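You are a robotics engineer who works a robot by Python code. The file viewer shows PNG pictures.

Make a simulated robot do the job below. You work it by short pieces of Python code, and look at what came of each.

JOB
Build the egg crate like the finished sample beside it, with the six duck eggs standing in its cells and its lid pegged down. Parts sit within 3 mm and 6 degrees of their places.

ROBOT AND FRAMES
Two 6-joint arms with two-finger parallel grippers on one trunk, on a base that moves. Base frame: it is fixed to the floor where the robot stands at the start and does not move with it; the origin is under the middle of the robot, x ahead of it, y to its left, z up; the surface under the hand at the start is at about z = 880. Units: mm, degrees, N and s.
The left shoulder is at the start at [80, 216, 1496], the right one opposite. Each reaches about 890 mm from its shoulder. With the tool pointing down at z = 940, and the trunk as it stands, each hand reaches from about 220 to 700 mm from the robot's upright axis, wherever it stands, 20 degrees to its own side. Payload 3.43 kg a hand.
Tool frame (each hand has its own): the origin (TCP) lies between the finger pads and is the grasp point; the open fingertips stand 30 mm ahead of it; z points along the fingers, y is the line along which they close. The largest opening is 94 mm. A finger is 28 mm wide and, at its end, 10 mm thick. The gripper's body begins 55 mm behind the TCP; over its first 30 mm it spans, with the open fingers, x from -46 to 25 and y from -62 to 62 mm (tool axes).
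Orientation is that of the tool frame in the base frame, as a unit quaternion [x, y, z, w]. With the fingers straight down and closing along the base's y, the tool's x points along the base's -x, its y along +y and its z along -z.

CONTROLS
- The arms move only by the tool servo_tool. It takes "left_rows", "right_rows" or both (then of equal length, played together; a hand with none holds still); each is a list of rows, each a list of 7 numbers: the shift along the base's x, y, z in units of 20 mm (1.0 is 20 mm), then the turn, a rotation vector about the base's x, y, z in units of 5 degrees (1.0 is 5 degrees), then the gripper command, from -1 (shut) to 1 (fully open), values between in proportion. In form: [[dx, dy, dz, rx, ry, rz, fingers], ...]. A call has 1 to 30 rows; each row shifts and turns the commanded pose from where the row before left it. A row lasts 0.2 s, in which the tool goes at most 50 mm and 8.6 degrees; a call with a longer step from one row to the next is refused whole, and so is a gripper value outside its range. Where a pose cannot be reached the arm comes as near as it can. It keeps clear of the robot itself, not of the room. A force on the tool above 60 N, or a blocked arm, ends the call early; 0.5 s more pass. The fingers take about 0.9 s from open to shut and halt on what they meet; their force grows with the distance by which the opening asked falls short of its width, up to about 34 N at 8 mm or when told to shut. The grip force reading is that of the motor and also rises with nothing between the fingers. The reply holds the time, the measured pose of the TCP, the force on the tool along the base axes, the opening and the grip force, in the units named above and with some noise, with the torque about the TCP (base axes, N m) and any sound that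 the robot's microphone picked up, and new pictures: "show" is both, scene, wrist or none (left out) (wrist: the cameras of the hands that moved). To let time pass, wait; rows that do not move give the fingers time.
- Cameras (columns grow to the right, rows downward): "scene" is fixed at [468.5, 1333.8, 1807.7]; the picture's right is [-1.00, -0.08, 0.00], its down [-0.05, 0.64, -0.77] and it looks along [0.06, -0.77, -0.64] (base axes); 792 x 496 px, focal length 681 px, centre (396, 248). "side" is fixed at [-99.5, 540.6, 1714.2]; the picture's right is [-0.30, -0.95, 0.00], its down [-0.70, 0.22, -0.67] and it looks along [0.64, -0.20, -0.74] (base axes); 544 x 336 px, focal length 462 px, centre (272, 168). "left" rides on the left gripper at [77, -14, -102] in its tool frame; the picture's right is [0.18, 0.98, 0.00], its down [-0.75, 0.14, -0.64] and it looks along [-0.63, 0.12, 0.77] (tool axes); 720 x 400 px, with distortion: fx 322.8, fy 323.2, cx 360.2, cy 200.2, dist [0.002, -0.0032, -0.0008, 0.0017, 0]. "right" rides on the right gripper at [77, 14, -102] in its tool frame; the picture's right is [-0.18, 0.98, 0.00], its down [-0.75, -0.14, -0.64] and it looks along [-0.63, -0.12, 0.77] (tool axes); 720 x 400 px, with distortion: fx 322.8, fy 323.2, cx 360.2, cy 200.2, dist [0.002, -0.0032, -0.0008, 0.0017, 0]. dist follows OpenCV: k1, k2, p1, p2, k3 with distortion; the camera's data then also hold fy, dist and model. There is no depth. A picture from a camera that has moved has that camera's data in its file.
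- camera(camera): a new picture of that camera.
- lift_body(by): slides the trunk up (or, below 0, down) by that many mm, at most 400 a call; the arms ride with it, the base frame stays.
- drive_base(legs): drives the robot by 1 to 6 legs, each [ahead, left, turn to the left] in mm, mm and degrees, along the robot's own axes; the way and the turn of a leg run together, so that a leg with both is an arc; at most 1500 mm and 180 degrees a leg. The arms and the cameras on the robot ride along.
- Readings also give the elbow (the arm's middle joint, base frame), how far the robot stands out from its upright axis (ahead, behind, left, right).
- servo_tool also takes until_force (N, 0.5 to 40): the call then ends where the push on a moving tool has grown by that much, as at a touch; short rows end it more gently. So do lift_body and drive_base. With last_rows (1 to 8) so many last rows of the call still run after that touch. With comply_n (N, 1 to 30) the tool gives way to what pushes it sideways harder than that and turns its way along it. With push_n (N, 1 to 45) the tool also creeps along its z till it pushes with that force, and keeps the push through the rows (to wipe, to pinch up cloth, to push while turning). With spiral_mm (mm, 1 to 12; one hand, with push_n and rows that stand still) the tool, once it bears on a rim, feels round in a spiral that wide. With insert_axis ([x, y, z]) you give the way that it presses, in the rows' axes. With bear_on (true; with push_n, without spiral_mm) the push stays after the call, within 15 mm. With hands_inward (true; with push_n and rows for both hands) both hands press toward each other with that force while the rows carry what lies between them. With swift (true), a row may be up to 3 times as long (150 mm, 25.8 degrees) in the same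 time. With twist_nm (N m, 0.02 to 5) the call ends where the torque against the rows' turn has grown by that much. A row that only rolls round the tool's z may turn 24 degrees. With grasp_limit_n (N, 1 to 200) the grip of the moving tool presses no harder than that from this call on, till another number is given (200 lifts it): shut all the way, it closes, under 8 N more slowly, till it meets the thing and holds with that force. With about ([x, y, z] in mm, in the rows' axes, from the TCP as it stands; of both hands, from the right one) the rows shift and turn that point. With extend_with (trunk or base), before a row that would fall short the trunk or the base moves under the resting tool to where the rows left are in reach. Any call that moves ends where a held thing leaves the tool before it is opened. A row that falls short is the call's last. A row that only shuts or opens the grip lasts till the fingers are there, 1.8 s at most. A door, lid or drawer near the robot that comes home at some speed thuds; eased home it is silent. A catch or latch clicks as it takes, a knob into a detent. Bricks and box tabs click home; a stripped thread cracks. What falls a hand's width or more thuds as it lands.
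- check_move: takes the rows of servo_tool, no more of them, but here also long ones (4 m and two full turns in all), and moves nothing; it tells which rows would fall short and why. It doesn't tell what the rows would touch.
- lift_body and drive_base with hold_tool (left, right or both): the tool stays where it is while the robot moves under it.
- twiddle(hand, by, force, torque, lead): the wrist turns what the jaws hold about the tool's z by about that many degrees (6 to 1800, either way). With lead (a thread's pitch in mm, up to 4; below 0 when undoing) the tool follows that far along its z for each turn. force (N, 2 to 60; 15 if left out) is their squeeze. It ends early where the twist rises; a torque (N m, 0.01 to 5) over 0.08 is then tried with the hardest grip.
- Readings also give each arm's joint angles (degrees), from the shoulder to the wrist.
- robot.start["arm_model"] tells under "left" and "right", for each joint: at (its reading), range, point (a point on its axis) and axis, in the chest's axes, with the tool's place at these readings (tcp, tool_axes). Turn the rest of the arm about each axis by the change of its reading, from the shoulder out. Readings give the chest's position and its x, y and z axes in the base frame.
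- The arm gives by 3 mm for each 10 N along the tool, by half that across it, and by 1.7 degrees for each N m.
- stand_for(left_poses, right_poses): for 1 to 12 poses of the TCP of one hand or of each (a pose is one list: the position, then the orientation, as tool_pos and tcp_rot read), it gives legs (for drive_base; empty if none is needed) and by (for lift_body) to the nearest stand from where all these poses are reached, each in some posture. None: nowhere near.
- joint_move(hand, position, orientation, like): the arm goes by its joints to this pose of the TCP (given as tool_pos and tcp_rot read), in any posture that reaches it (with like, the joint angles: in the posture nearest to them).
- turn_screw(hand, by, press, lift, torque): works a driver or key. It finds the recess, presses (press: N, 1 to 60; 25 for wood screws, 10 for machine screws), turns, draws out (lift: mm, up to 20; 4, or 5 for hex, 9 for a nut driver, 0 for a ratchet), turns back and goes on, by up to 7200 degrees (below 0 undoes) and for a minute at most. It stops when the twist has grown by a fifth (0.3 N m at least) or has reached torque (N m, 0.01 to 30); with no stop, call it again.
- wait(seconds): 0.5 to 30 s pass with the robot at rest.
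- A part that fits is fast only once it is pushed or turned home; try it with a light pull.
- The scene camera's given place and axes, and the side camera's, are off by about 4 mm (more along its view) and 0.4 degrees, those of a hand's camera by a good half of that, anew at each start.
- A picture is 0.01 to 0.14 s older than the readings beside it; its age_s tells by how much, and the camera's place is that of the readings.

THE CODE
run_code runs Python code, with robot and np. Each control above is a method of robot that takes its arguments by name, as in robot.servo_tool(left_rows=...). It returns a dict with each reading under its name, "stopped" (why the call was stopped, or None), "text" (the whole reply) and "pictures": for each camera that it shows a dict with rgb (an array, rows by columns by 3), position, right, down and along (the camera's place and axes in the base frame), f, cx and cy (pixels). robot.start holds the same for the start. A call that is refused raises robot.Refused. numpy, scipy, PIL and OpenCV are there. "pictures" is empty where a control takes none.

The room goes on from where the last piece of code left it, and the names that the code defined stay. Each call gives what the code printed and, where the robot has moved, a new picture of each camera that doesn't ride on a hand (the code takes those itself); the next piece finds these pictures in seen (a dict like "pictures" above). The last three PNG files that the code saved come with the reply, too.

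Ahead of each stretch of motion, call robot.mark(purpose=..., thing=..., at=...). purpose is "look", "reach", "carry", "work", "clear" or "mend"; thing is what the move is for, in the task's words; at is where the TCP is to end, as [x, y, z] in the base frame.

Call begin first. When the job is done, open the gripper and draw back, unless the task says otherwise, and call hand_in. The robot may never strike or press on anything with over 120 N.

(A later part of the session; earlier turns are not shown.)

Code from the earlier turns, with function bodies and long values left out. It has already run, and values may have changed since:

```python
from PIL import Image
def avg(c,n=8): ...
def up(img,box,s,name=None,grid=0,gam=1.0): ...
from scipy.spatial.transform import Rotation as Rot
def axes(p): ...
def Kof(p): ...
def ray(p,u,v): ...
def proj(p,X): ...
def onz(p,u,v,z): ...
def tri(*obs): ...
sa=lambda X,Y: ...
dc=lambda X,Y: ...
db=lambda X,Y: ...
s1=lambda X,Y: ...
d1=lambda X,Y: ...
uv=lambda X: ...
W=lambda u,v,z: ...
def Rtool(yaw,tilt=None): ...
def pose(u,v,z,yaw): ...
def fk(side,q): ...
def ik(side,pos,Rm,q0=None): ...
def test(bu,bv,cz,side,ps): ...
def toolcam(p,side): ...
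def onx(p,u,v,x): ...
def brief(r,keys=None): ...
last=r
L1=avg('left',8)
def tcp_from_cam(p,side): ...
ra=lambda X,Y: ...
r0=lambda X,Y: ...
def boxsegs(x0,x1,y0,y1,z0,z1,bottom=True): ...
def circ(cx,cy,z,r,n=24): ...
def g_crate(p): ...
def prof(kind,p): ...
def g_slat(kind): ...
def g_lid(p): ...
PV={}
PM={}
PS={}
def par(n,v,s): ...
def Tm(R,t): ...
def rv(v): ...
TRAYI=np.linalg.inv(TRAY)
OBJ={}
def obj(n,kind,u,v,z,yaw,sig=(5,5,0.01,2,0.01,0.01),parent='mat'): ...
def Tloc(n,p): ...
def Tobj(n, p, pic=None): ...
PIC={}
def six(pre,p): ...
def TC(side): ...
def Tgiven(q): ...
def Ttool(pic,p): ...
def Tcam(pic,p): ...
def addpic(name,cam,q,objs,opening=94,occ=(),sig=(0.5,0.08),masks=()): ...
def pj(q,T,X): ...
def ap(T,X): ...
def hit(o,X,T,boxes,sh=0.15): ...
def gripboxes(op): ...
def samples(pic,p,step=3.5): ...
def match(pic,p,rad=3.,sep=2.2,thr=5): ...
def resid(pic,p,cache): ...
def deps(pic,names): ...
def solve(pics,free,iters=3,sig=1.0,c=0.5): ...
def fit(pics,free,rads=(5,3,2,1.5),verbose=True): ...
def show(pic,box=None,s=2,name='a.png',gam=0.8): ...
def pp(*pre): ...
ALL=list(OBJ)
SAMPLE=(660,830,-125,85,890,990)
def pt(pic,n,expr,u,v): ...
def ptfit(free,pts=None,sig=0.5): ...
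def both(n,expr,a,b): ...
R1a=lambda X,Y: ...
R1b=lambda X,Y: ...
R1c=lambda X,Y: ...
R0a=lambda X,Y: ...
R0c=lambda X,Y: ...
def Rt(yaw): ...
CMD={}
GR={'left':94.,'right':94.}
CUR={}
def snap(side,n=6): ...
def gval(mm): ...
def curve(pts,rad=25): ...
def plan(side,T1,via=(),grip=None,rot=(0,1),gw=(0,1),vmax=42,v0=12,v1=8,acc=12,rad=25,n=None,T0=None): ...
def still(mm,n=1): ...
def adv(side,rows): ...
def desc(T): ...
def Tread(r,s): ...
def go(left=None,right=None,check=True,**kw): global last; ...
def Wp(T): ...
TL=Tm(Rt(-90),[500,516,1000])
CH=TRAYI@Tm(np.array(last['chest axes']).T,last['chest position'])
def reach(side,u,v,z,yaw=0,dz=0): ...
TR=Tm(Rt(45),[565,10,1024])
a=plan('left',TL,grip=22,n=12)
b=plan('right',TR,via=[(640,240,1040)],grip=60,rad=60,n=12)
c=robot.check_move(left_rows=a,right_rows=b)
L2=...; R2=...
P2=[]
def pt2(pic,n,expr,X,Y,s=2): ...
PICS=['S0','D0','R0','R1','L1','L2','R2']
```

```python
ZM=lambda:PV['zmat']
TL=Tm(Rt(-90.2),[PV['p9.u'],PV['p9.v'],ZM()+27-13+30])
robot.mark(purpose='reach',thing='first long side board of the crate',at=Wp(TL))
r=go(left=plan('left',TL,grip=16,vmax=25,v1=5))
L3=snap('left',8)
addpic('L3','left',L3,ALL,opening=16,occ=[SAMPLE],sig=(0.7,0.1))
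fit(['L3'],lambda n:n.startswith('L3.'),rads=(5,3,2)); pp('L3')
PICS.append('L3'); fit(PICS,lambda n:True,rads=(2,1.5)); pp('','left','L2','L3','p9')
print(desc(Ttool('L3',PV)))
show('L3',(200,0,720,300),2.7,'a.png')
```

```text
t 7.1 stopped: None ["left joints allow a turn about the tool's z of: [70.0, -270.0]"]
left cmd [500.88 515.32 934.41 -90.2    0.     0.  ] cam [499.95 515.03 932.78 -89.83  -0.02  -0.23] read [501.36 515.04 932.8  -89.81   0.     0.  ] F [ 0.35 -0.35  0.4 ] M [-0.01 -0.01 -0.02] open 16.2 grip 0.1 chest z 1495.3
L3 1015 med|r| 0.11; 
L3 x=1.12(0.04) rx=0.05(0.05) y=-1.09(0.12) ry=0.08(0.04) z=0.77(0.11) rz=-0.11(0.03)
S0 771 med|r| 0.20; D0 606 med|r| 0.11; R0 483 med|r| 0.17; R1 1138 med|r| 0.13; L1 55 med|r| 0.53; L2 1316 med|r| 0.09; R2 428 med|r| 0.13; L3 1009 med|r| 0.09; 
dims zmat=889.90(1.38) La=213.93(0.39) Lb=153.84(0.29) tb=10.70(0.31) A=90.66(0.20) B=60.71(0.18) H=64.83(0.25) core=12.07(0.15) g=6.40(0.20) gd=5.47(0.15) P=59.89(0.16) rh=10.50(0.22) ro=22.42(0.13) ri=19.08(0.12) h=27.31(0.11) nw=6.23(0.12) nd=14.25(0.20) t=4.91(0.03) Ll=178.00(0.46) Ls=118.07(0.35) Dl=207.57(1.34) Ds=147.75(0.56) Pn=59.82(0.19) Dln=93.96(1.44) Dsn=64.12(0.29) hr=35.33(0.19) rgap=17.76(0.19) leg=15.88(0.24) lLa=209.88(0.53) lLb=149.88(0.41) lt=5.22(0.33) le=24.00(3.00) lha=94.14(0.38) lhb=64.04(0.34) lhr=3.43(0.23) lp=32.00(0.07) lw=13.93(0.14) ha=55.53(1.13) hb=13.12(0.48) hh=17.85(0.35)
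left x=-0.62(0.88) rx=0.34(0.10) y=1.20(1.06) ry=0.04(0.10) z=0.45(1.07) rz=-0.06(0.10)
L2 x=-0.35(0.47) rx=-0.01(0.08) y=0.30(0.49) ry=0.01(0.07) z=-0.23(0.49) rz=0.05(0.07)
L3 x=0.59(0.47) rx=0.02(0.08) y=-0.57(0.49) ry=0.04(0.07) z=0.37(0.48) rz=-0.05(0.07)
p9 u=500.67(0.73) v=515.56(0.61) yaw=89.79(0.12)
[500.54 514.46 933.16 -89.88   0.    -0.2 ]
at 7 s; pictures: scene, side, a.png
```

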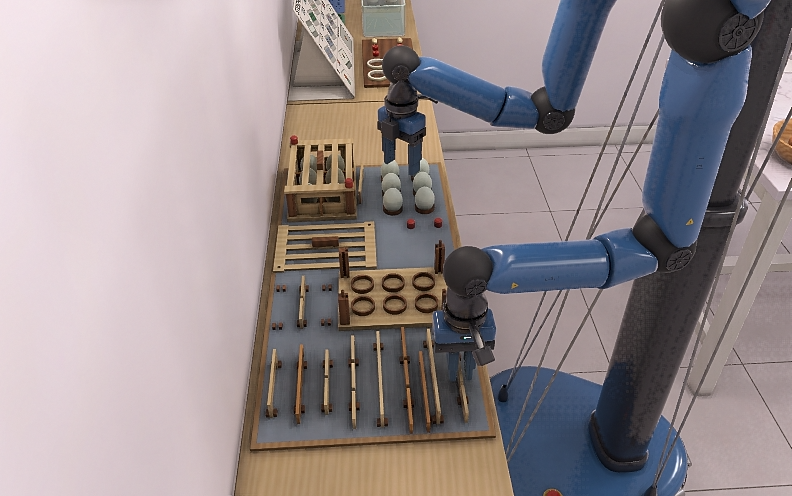

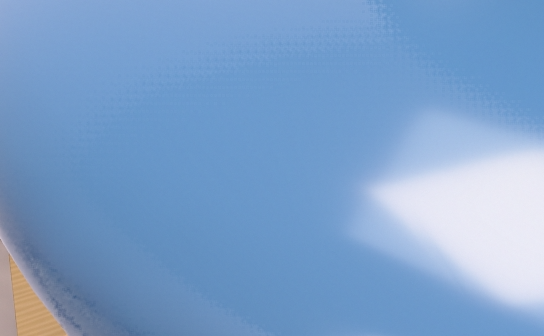

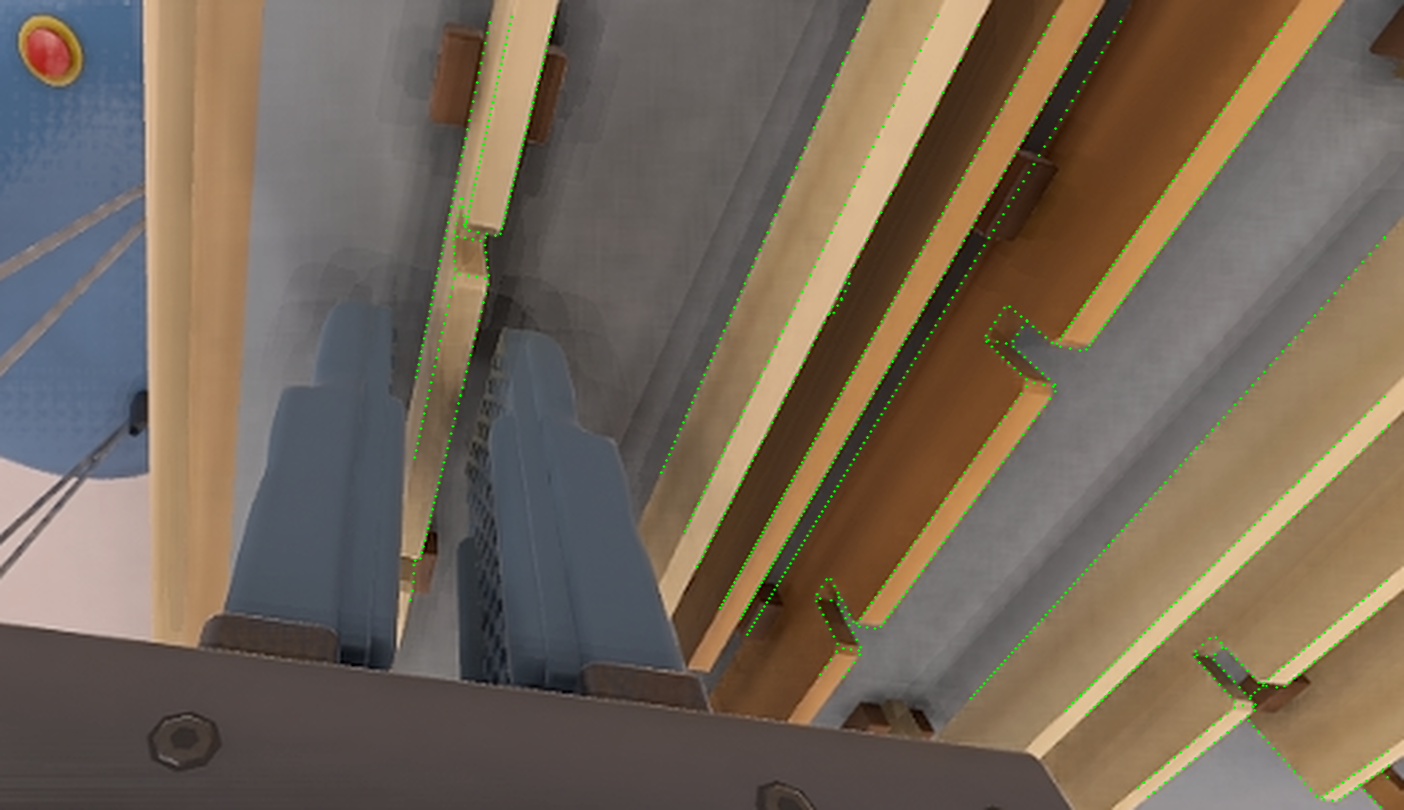

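```python
r=go(left=still(0),check=False)
L4=snap('left',8)
def hold(n,pic_prev,hn):
    """new object hn riding on the tool, started from part n as seen at pic_prev"""
    T=np.linalg.inv(Ttool(pic_prev,PV))@Tobj(n,PV); return T
src3=r'''
FLIP=Tm(rv([180,0,0]),[0,0,0])
def Tobj(n,p,pic=None):
    T=Tloc(n,p); pa=OBJ[n]['parent']
    if pa=='mat':
        T[2,3]+=p['zmat']+(p['tb'] if OBJ[n]['kind']=='crate' else 0); return T
    if pa=='tool': return Ttool(pic,p)@FLIP@T
    return Tobj(pa,p,pic)@T
def setobj(n,kind,T,parent,sig):
    R=T[:3,:3]; yaw=np.degrees(np.arctan2(R[1,0],R[0,0])); e=Rot.from_matrix(rv([0,0,-yaw])@R).as_rotvec(degrees=True)
    obj(n,kind,*T[:3,3],yaw,sig,parent)
    for k,x in(('rx',e[0]),('ry',e[1])): PV[n+'.'+k]=PM[n+'.'+k]=x
def inhand(n,pic,hn,sig=(0.5,1.5,0.3,0.5,0.5,0.15)):
    T=np.linalg.inv(Ttool(pic,PV)@FLIP)@Tobj(n,PV,pic); setobj(hn,OBJ[n]['kind'],T,'tool',sig)
def locate(name,side,q,objs,opening,rads=(5,3,2,1.5),also=(),occ=(),masks=()):
    addpic(name,side,q,objs,opening=opening,occ=[SAMPLE,*occ],sig=(0.8,0.12),masks=masks)
    T=Tm(CMD[side][:3,:3],CMD[side][:3,3])
    fit([name],lambda n:n.startswith(name+'.') or n.split('.')[0] in also,rads=rads)
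    print(name,'tool',desc(Ttool(name,PV)),'cmd',desc(CMD[side]))
'''
exec(src3)
REST=[n for n in ALL if n!='p9']
locate('L4','left',L4,REST,5,occ=[(497,504,425,605,880,917)])
inhand('p9','L4','h9'); pp('h9')
PIC['L4']['objs'].append('h9'); PIC['L4']['occ']=[SAMPLE]
fit(['L4'],lambda n:n.startswith(('L4.','h9.')),rads=(4,3,2,1.5)); pp('h9','L4')
print(desc(Tobj('h9',PV,'L4')@Tm(Rt(0),[0,0,0])))
show('L4',(270,0,470,260),4,'a.png')
```

```text
t 8.2 stopped: None ["left joints allow a turn about the tool's z of: [70.0, -270.0]"]
left cmd [500.88 515.32 934.41 -90.2    0.     0.  ] cam [500.28 515.45 934.5  -89.94  -0.05  -0.12] read [501.46 515.02 934.4  -89.81   0.     0.  ] F [-0.24 -0.27  0.8 ] M [ 0.    0.02 -0.04] open 3.7 grip 34.1 chest z 1495.3
L4 919 med|r| 0.08; 
L4 tool [500.93 514.72 933.67 -89.91  -0.05  -0.13] cmd [500.88 515.32 934.41 -90.2    0.     0.  ]
h9 u=0.87(0.00) v=0.36(0.00) z=-43.76(0.00) yaw=-0.30(0.00) rx=0.13(0.00) ry=-0.05(0.00)
L4 1016 med|r| 0.09; 
h9 u=0.94(0.22) v=0.48(0.14) z=-43.79(0.29) yaw=-0.04(0.19) rx=-0.03(0.21) ry=-0.03(0.15)
L4 x=0.65(0.09) rx=0.01(0.06) y=-0.73(0.17) ry=-0.02(0.06) z=-0.83(0.21) rz=0.03(0.04)
[500.55 515.63 889.88  90.05  -0.01  -0.16]
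at 8 s; pictures: scene, side, a.png
```

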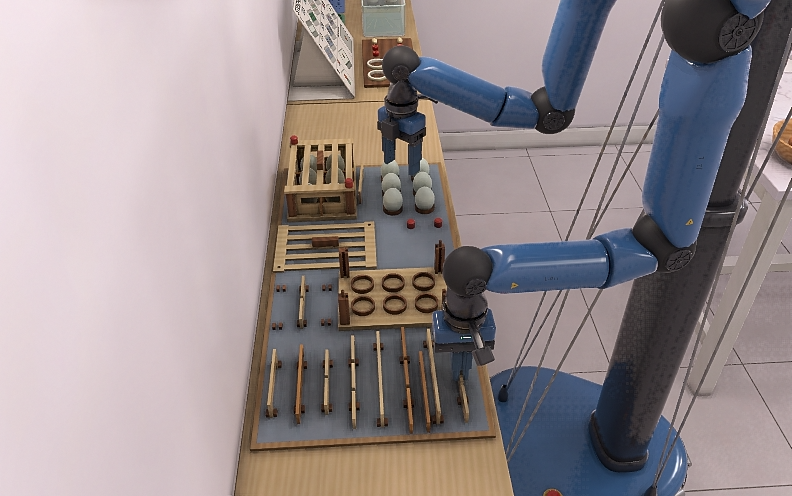

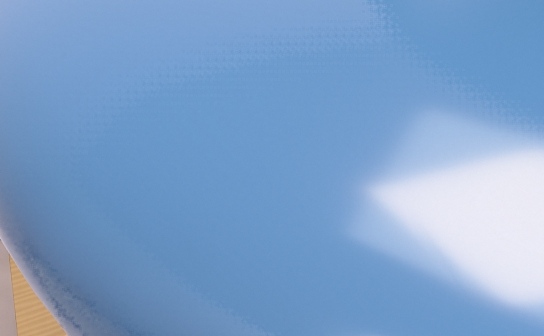

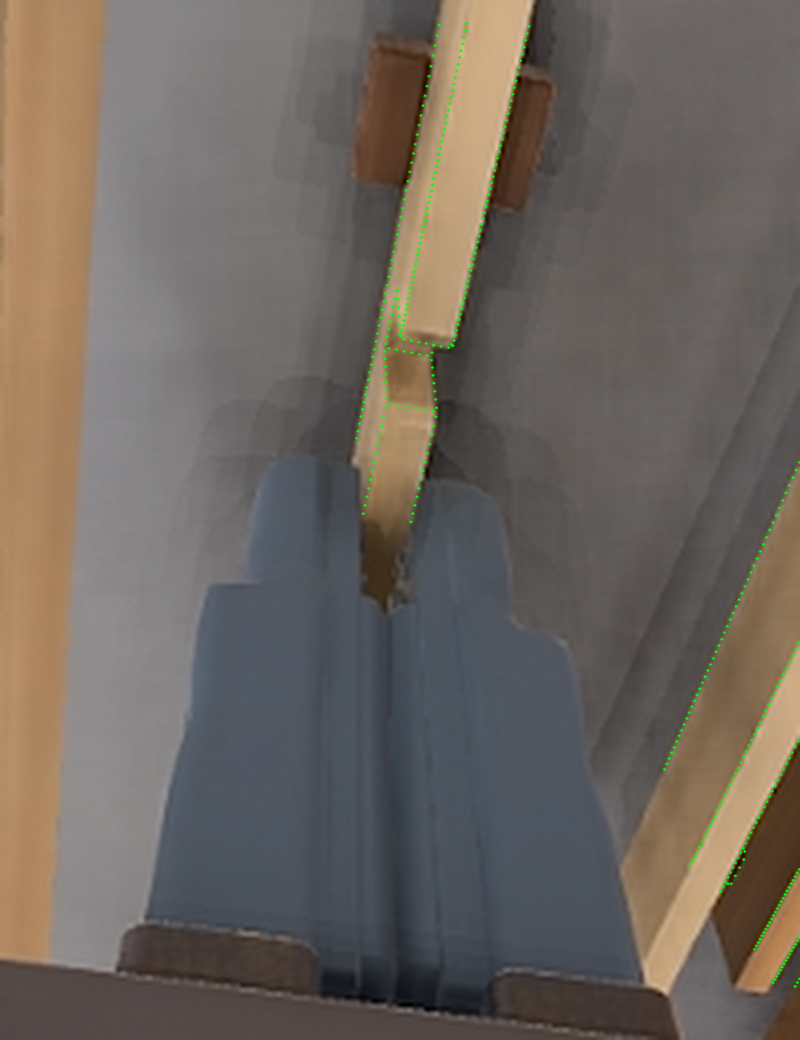

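```python
WA,WB=94.,64.
def slot(a,b,yaw,z=0):   # pose of a slat in the crate
    return Tobj('crate',PV)@Tm(rv([0,0,yaw]),[a,b,z])
def tool_for(hn,Tslat): return Tslat@np.linalg.inv(FLIP@Tloc(hn,PV))
def rel(hn,pic,a,b,yaw):
    T=np.linalg.inv(slot(a,b,yaw))@Tobj(hn,PV,pic); e=Rot.from_matrix(T[:3,:3]).as_rotvec(degrees=True)
    return np.r_[T[:3,3],e]
TL=tool_for('h9',slot(0,-WB,180,86)); print(desc(TL))
robot.mark(purpose='carry',thing='first long side board of the crate',at=Wp(tool_for('h9',slot(0,-WB,180,0))))
c=CMD['left'][:3,3]
rows=plan('left',TL,via=[(c[0],c[1],1024),(575,400,1031)],rot=(0.2,0.97),rad=[45,60],v0=8); print(len(rows))
r=go(left=rows)
L5=snap('left',8)
OBS=[n for n in ALL if n!='p9']
locate('L5','left',L5,OBS+['h9'],5,rads=(8,5,3,2,1.5)); pp('L5')
print(rel('h9','L5',0,-WB,180))
show('L5',(0,0,720,300),2,'a.png')
```

```text
[ 600.19  247.82 1030.39   -0.31   -0.03   -0.03]
16
t 11.9 stopped: None ["left joints allow a turn about the tool's z of: [200.0, -140.0]"]
left cmd [ 600.19  247.82 1030.39   -0.31   -0.03   -0.03] cam [ 599.53  247.46 1029.19   -0.45    0.23    0.05] read [ 600.9   249.7  1028.7    -0.2     0.12    0.11] F [-0.15 -0.38  0.4 ] M [-0.02  0.07  0.01] open 3.7 grip 34.2 chest z 1495.3
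L5 1471 med|r| 0.18; 
L5 tool [ 601.34  249.6  1028.53   -0.36    0.29   -0.04] cmd [ 600.19  247.82 1030.39   -0.31   -0.03   -0.03]
L5 x=1.81(0.12) rx=0.07(0.03) y=2.15(0.11) ry=-0.08(0.05) z=-0.66(0.09) rz=0.09(0.02)
[-1.14 -2.03 84.14 -0.32  0.   -0.05]
at 12 s; pictures: scene, side, a.png
```

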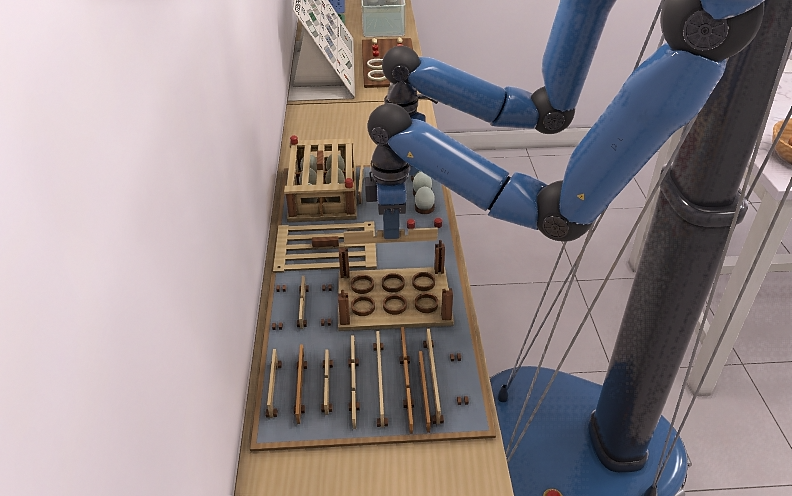

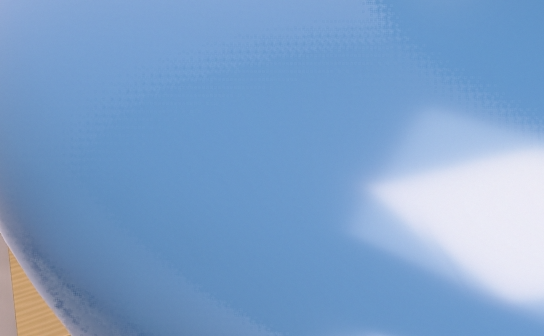

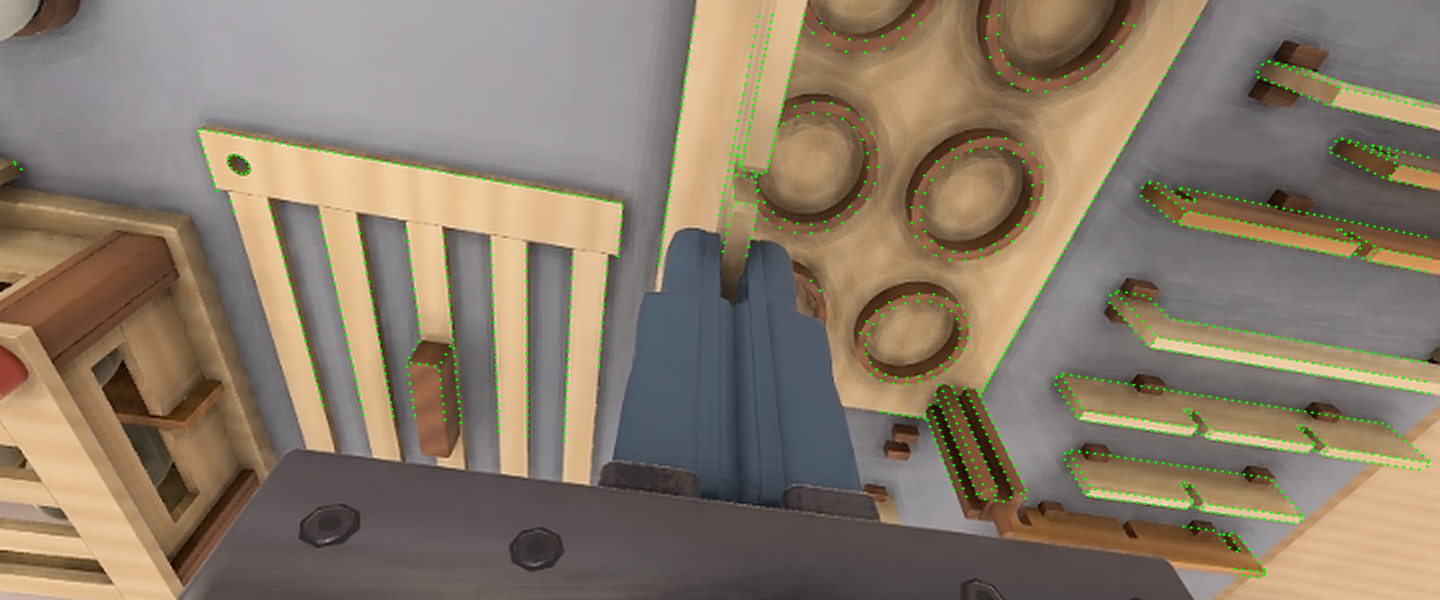

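```python
PM['h9.v']=0;PS['h9.v']=0.1;PM['h9.yaw']=0;PS['h9.yaw']=0.1;PM['h9.rx']=0;PS['h9.rx']=0.2
PICS=['S0','D0','R0','R1','L2','R2','L3','L4','L5']
fit(PICS,lambda n:True,rads=(2.5,2,1.5)); pp('','left','right','crate','h9',*PICS[2:])
print(rel('h9','L5',0,-WB,180),desc(Ttool('L5',PV)))
def corrected(side,hn,pic,Tgoal):
    """command that takes the held part from where the picture shows it to Tgoal"""
    D=Tgoal@np.linalg.inv(Tobj(hn,PV,pic)); Tt=Ttool(pic,PV); T1=D@Tt; C=CMD[side]
    return Tm(D[:3,:3]@C[:3,:3],C[:3,3]+T1[:3,3]-Tt[:3,3])
TL=corrected('left','h9','L5',slot(0,-WB,180,68)); print(desc(TL))
```

```text
S0 751 med|r| 0.20; D0 584 med|r| 0.11; R0 484 med|r| 0.16; R1 1097 med|r| 0.14; L2 1324 med|r| 0.09; R2 405 med|r| 0.16; L3 1014 med|r| 0.09; L4 1008 med|r| 0.08; L5 1415 med|r| 0.16; 
dims zmat=889.71(0.97) La=213.94(0.36) Lb=153.78(0.24) tb=10.76(0.25) A=90.72(0.17) B=60.69(0.15) H=64.83(0.23) core=11.99(0.13) g=6.54(0.16) gd=5.44(0.12) P=59.97(0.12) rh=10.56(0.17) ro=22.45(0.08) ri=19.04(0.08) h=27.33(0.10) nw=6.24(0.09) nd=14.23(0.16) t=4.89(0.02) Ll=177.95(0.39) Ls=118.00(0.31) Dl=207.41(0.77) Ds=147.59(0.46) Pn=59.81(0.16) Dln=94.00(0.81) Dsn=64.06(0.25) hr=35.38(0.15) rgap=17.82(0.15) leg=15.88(0.23) lLa=209.86(0.51) lLb=149.85(0.33) lt=5.27(0.30) le=24.00(3.00) lha=94.04(0.33) lhb=64.06(0.26) lhr=3.63(0.17) lp=32.00(0.06) lw=13.82(0.10) ha=55.15(0.85) hb=12.90(0.34) hh=17.73(0.30)
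left x=-0.26(0.24) rx=0.29(0.07) y=1.45(0.57) ry=0.04(0.08) z=1.48(0.88) rz=-0.05(0.07)
right x=-2.74(0.62) rx=0.16(0.08) y=-0.41(0.81) ry=-0.02(0.07) z=0.22(0.91) rz=0.03(0.07)
crate u=599.58(0.40) v=310.46(0.45) yaw=-0.36(0.08)
h9 u=0.44(0.42) v=-0.00(0.10) z=-43.74(0.30) yaw=-0.00(0.09) rx=0.01(0.15) ry=-0.06(0.15)
R0 x=-0.45(0.41) rx=-0.01(0.06) y=-0.25(0.41) ry=0.03(0.07) z=-0.31(0.40) rz=-0.02(0.06)
R1 x=-0.00(0.41) rx=0.03(0.06) y=0.07(0.41) ry=-0.00(0.07) z=-0.09(0.40) rz=0.01(0.05)
L2 x=-0.81(0.37) rx=0.01(0.07) y=0.45(0.42) ry=0.01(0.07) z=0.04(0.40) rz=0.03(0.06)
R2 x=0.40(0.53) rx=0.01(0.07) y=0.61(0.54) ry=-0.02(0.08) z=0.73(0.40) rz=0.02(0.06)
L3 x=0.14(0.37) rx=0.05(0.07) y=-0.43(0.40) ry=0.04(0.06) z=0.68(0.39) rz=-0.08(0.06)
L4 x=0.20(0.38) rx=0.03(0.08) y=-0.58(0.42) ry=-0.01(0.07) z=-0.53(0.42) rz=-0.01(0.07)
L5 x=0.89(0.52) rx=0.05(0.07) y=0.78(0.50) ry=-0.04(0.09) z=-0.27(0.44) rz=0.09(0.07)
[-0.79 -1.99 84.72 -0.26 -0.06 -0.  ] [ 600.42  248.24 1028.93   -0.36    0.27    0.  ]
[ 599.33  246.03 1013.67   -0.31   -0.29   -0.1 ]
at 12 s; pictures: none, as the robot has not moved
```

```python
c=CMD['left'][:3,3]; t=TL[:3,3]
r=go(left=plan('left',TL,via=[(t[0],t[1],c[2]-5)],rad=3,vmax=8,v0=6,v1=4,rot=(0,0.5)))
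L6=snap('left',8)
locate('L6','left',L6,OBS+['h9'],5)
print(rel('h9','L6',0,-WB,180))
show('L6',(240,0,620,280),3,'a.png')
```

```text
t 12.8 stopped: None ["left joints allow a turn about the tool's z of: [200.0, -140.0]"]
left cmd [ 599.33  246.03 1013.67   -0.31   -0.29   -0.1 ] cam [ 598.42  245.23 1014.72   -0.41   -0.23    0.09] read [ 600.36  245.13 1013.4    -0.32   -0.34    0.02] F [0.45 1.05 0.8 ] M [-0.01  0.    0.01] open 3.7 grip 34.3 chest z 1495.3
L6 1266 med|r| 0.16; 
L6 tool [ 599.68  245.92 1013.85   -0.42   -0.25    0.07] cmd [ 599.33  246.03 1013.67   -0.31   -0.29   -0.1 ]
[-0.02  0.73 69.64  0.26 -0.13 -0.07]
at 13 s; pictures: scene, side, a.png
```

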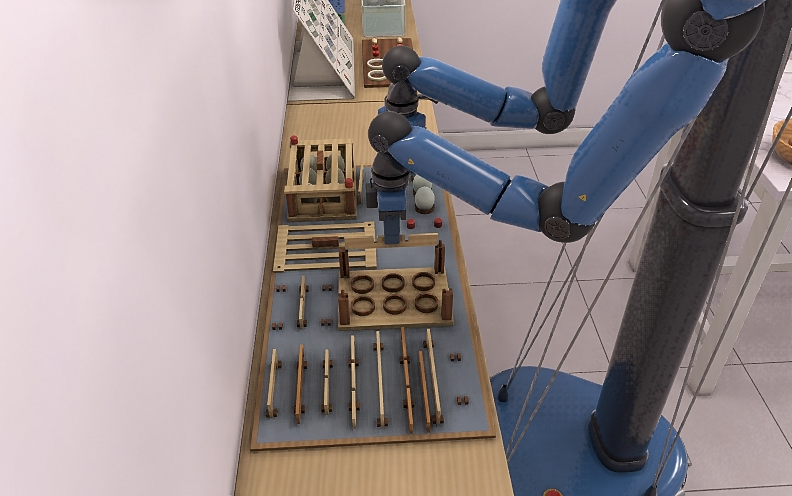

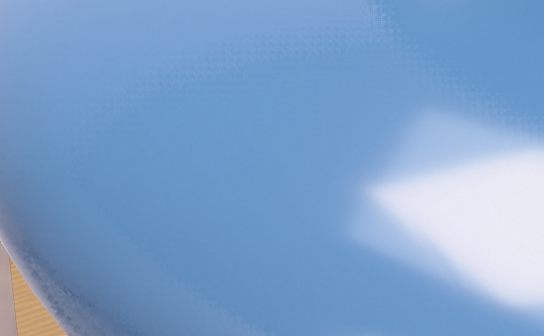

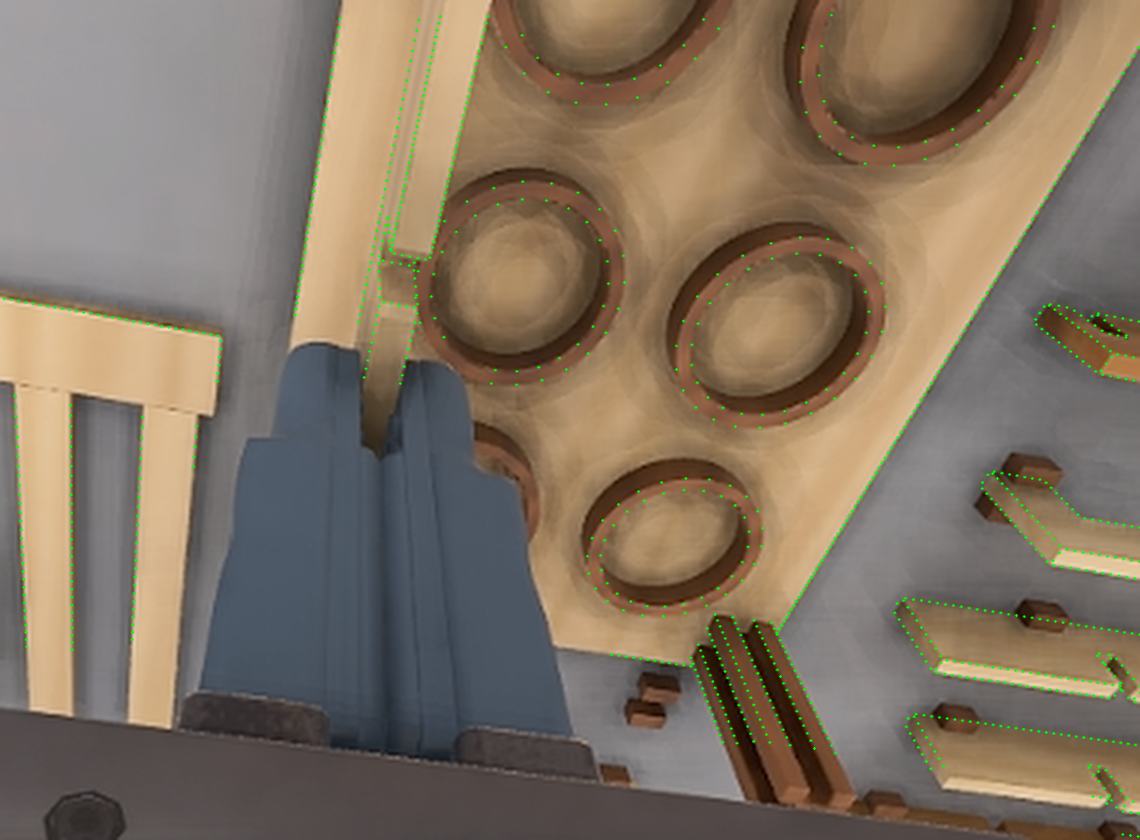

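```python
def down(side,steps,mm=None):
    g=GR[side] if mm is None else mm
    return [[0,0,-s/20,0,0,0,gval(g)] for s in steps]
def ramp(total,vmax=5.):
    n=int(np.ceil(total/vmax)); return [total/n]*n
TL=corrected('left','h9','L6',slot(0,-WB,180,67.5)); print(desc(TL))
rows=plan('left',TL,n=2)+down('left',[1.2]*4+[2.5]+ramp(55.7)+[2.5,1.2,1.0,0.8])
print(len(rows))
r=go(left=rows,until_force=4)
L7=snap('left',6)
locate('L7','left',L7,OBS+['h9'],5)
print(rel('h9','L7',0,-WB,180))
show('L7',(0,0,720,300),2,'a.png')
```

```text
[ 599.22  246.57 1011.53   -0.25   -0.03   -0.23]
23
t 14.9 stopped: stopped in row 8 (left hand): the force on the tool changed by as much as was asked; the commanded pose now lies on the row's line, as far along as the tool got ["left joints allow a turn about the tool's z of: [200.0, -140.0]", "stopped in row 8 (left hand): the force on the tool changed by as much as was asked; the commanded pose now lies on the row's line, as far along as the tool got"]
left cmd [599.22 246.57 943.03  -0.25  -0.03  -0.23] cam [ 599.53  244.11 1006.67   -0.44    0.17    0.13] read [ 599.22  246.4  1007.     -0.32    0.25    0.21] F [-0.86 -1.09  0.  ] M [ 0.02  0.09 -0.02] open 3.7 grip 34.2 chest z 1495.3
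L7 1251 med|r| 0.16; 
L7 tool [ 599.65  246.14 1006.74   -0.42    0.24    0.14] cmd [599.22 246.57 943.03  -0.25  -0.03  -0.23]
[ 0.07  0.14 62.53 -0.23 -0.2  -0.07]
at 15 s; pictures: scene, side, a.png
```

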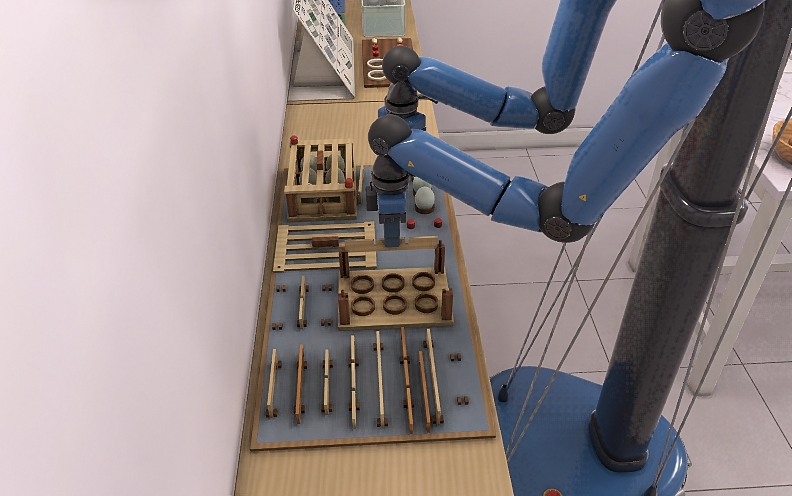

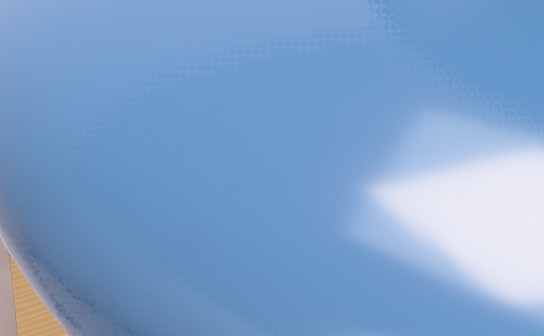

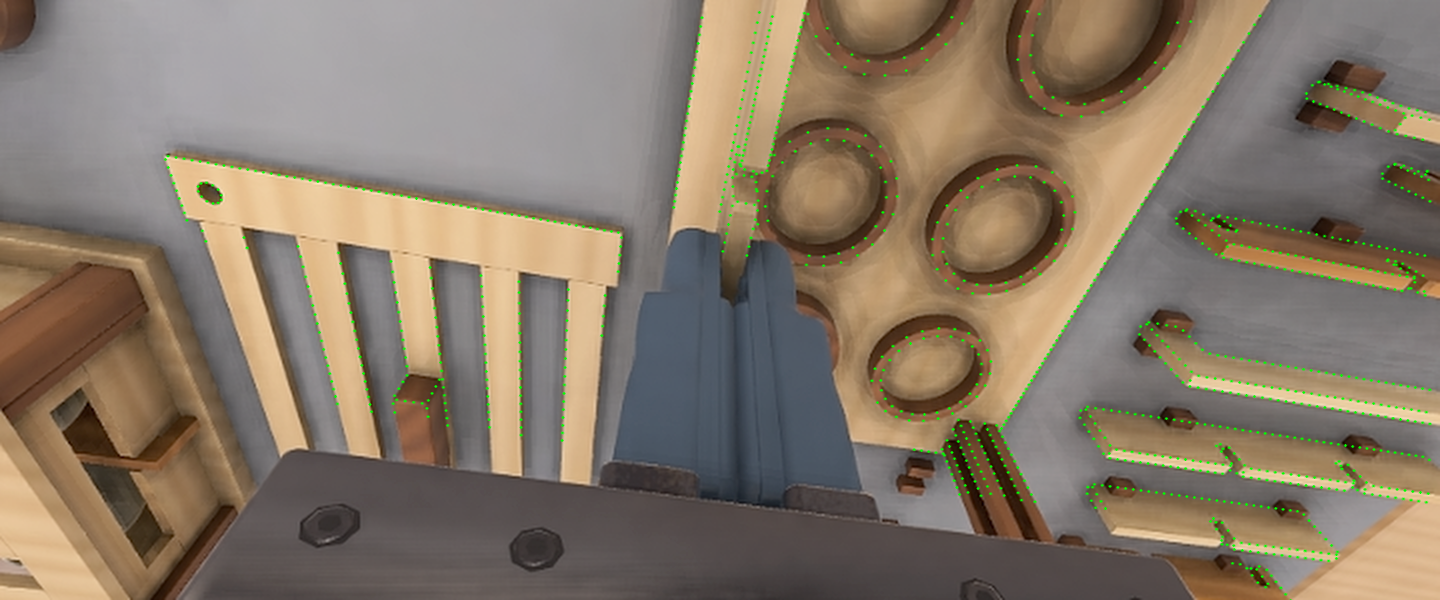

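```python
def resync(side):
    """after a stop: the commanded height is where the tool got"""
    CMD[side][2,3]=np.mean([CUR[side][2,3],Tread(last,side)[2,3]])
resync('left')
Rq=avg('right',10); Sq=avg('scene',10)
up(Rq['rgb'],(600,130,720,290),8,'a.png',10,0.7); up(Sq['rgb'],(330,215,460,300),10,'b.png',10,0.8)
print(np.abs(L7['rgb'].astype(int)-L6['rgb'])[20:150,355:400].mean())
Image.fromarray(np.hstack([up(q['rgb'],(340,0,420,160),5) for q in(L5,L6,L7)])).save('c.png')
print(last['text'])
```

```text
4.874928774928775
t: 14.9
left_tool_pos: [559.1, 327.4, 1007.0]
left_tcp_rot: [-0.067, 0.998, 0.002, -0.002]
left_contact_force: [-0.7, -1.2, 0.0]
left_ft_torque: [0.01, 0.09, -0.02]
left_opening: 3.7
left_grip_force: 34.2
left_joint angles: [-30.2, 14.6, 0.0, 92.4, -0.1, -107.2, 29.7]
left_elbow: [269.0, 443.1, 1155.5]
right_tool_pos: [558.4, 85.5, 1025.6]
right_tcp_rot: [-0.446, 0.895, 0.003, -0.001]
right_contact_force: [0.3, 0.2, 1.0]
right_ft_torque: [-0.02, -0.02, -0.03]
right_opening: 59.7
right_grip_force: 0.1
right_joint angles: [4.9, 0.8, 0.0, 113.4, 0.4, -114.4, -49.6]
right_elbow: [253.5, 65.6, 1135.9]
left joints allow a turn about the tool's z of: [200.0, -140.0]
trunk travel left (down, up): [-827.0, 13.0]
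robot x, y, heading: [101.3, 267.4, 8.2]
stands out: [514.0, 410.0, 379.0, 365.0]
chest position: [101.3, 267.2, 1495.3]
chest axes: [[0.99, 0.1414, 0.0], [-0.1414, 0.99, 0.0], [0.0, 0.0, 1.0]]
stopped in row 8 (left hand): the force on the tool changed by as much as was asked; the commanded pose now lies on the row's line, as far along as the tool got
at 15 s; pictures: a.png, b.png, c.png
```

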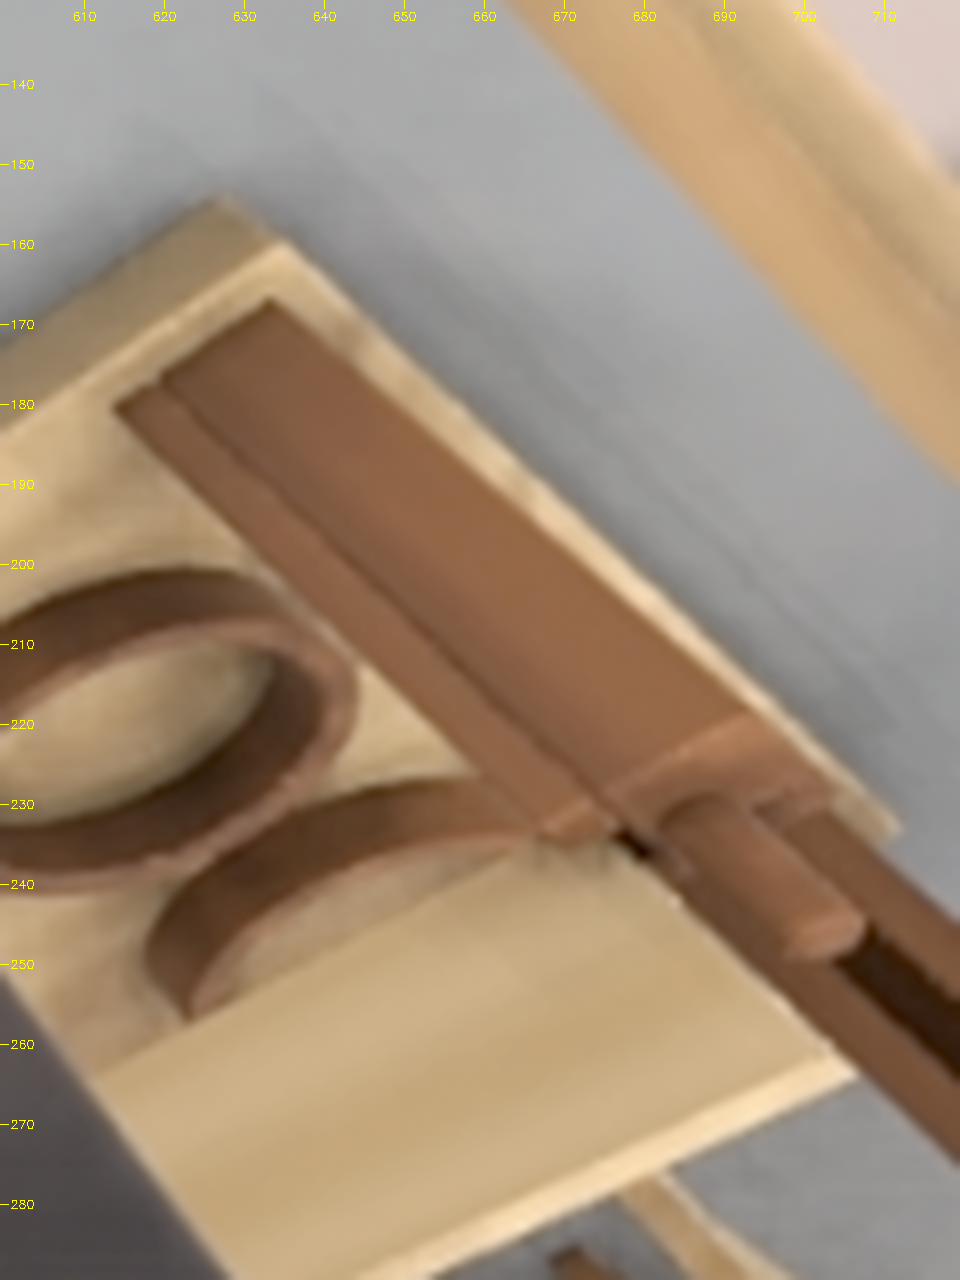

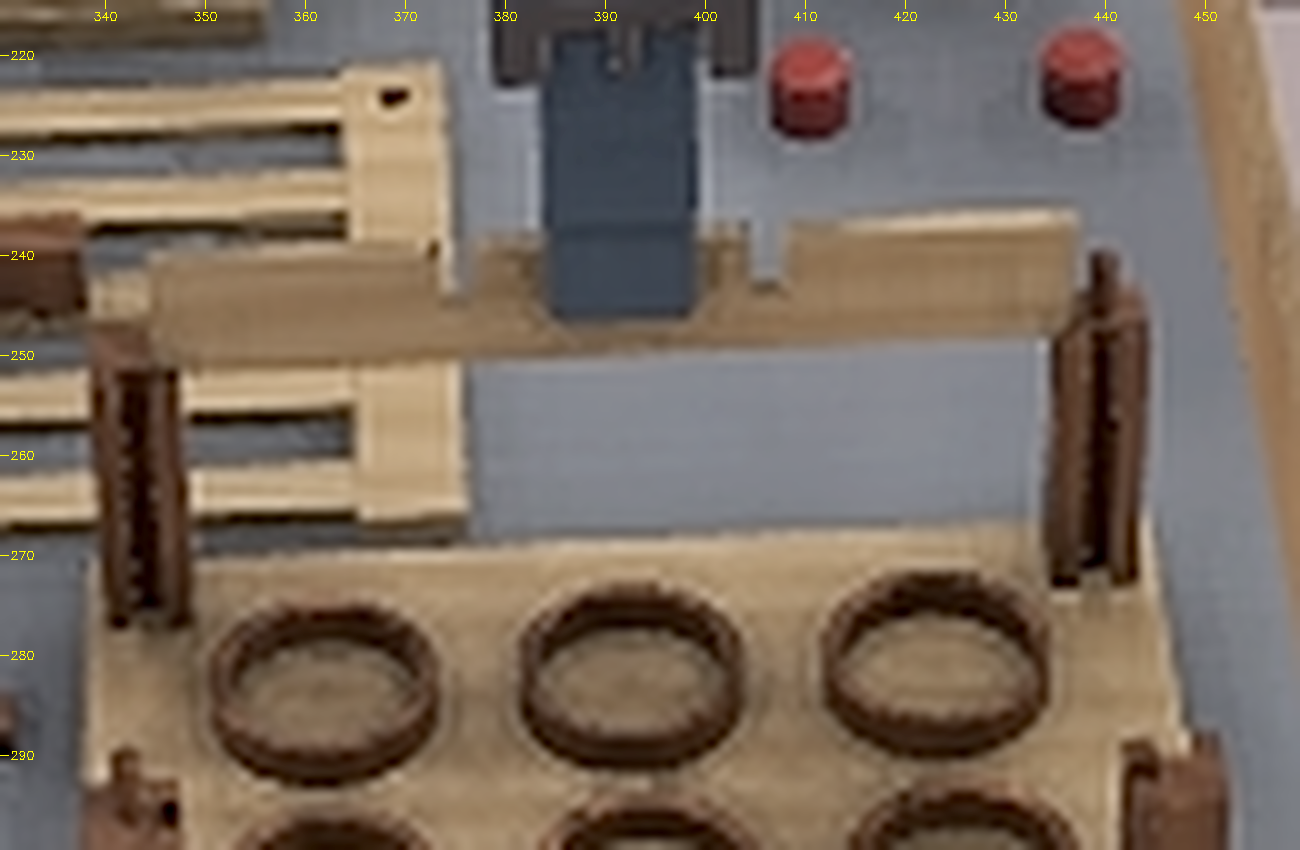

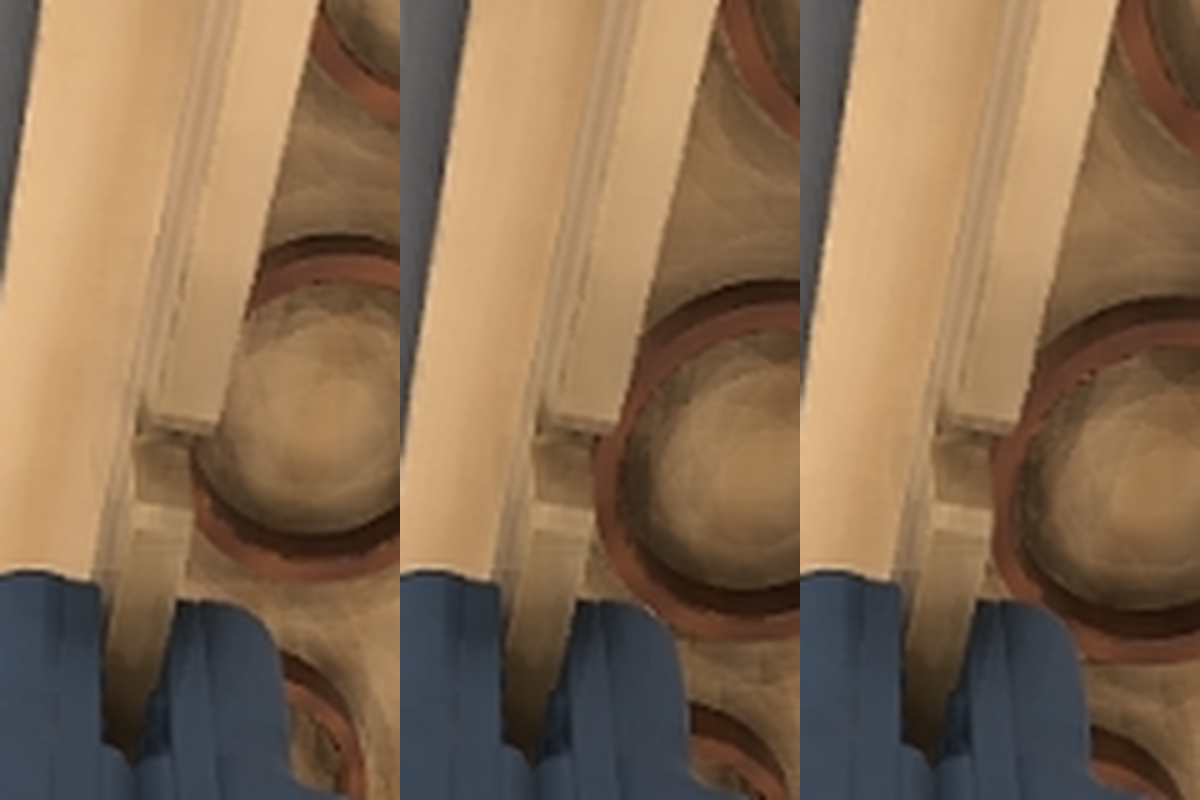

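```python
setobj('w9','LL',np.linalg.inv(Tobj('crate',PV))@Tobj('h9',PV,'L7'),'crate',(1,1,1,0.3,0.3,0.3)); pp('w9')
addpic('R3','right',Rq,['crate','lid','p11','w9'],opening=60,occ=[SAMPLE],sig=(0.7,0.1))
for k in('x','y','z','rx','ry','rz'): PV['R3.'+k]=PV['R2.'+k]
print(Rq['position'],R2['position'])
fit(['R3'],lambda n:n.startswith('R3.'),rads=(3,2,1.5))
show('R3',(640,200,720,290),12,'a.png')
Image.fromarray(np.hstack([up(q['rgb'],(660,210,715,260),12,None,0,0.6) for q in(R2,Rq)])).save('b.png')
addpic('S1','scene',Sq,['crate','w9']); show('S1',(330,225,460,290),10,'c.png')
```

```text
w9 u=-0.07(0.00) v=-64.14(0.00) z=62.53(0.00) yaw=179.93(0.00) rx=-0.23(0.00) ry=-0.20(0.00)
[ 499.3   33.3 1126.1] [ 499.4   33.1 1126.2]
R3 385 med|r| 0.17;
at 15 s; pictures: a.png, b.png, c.png
```

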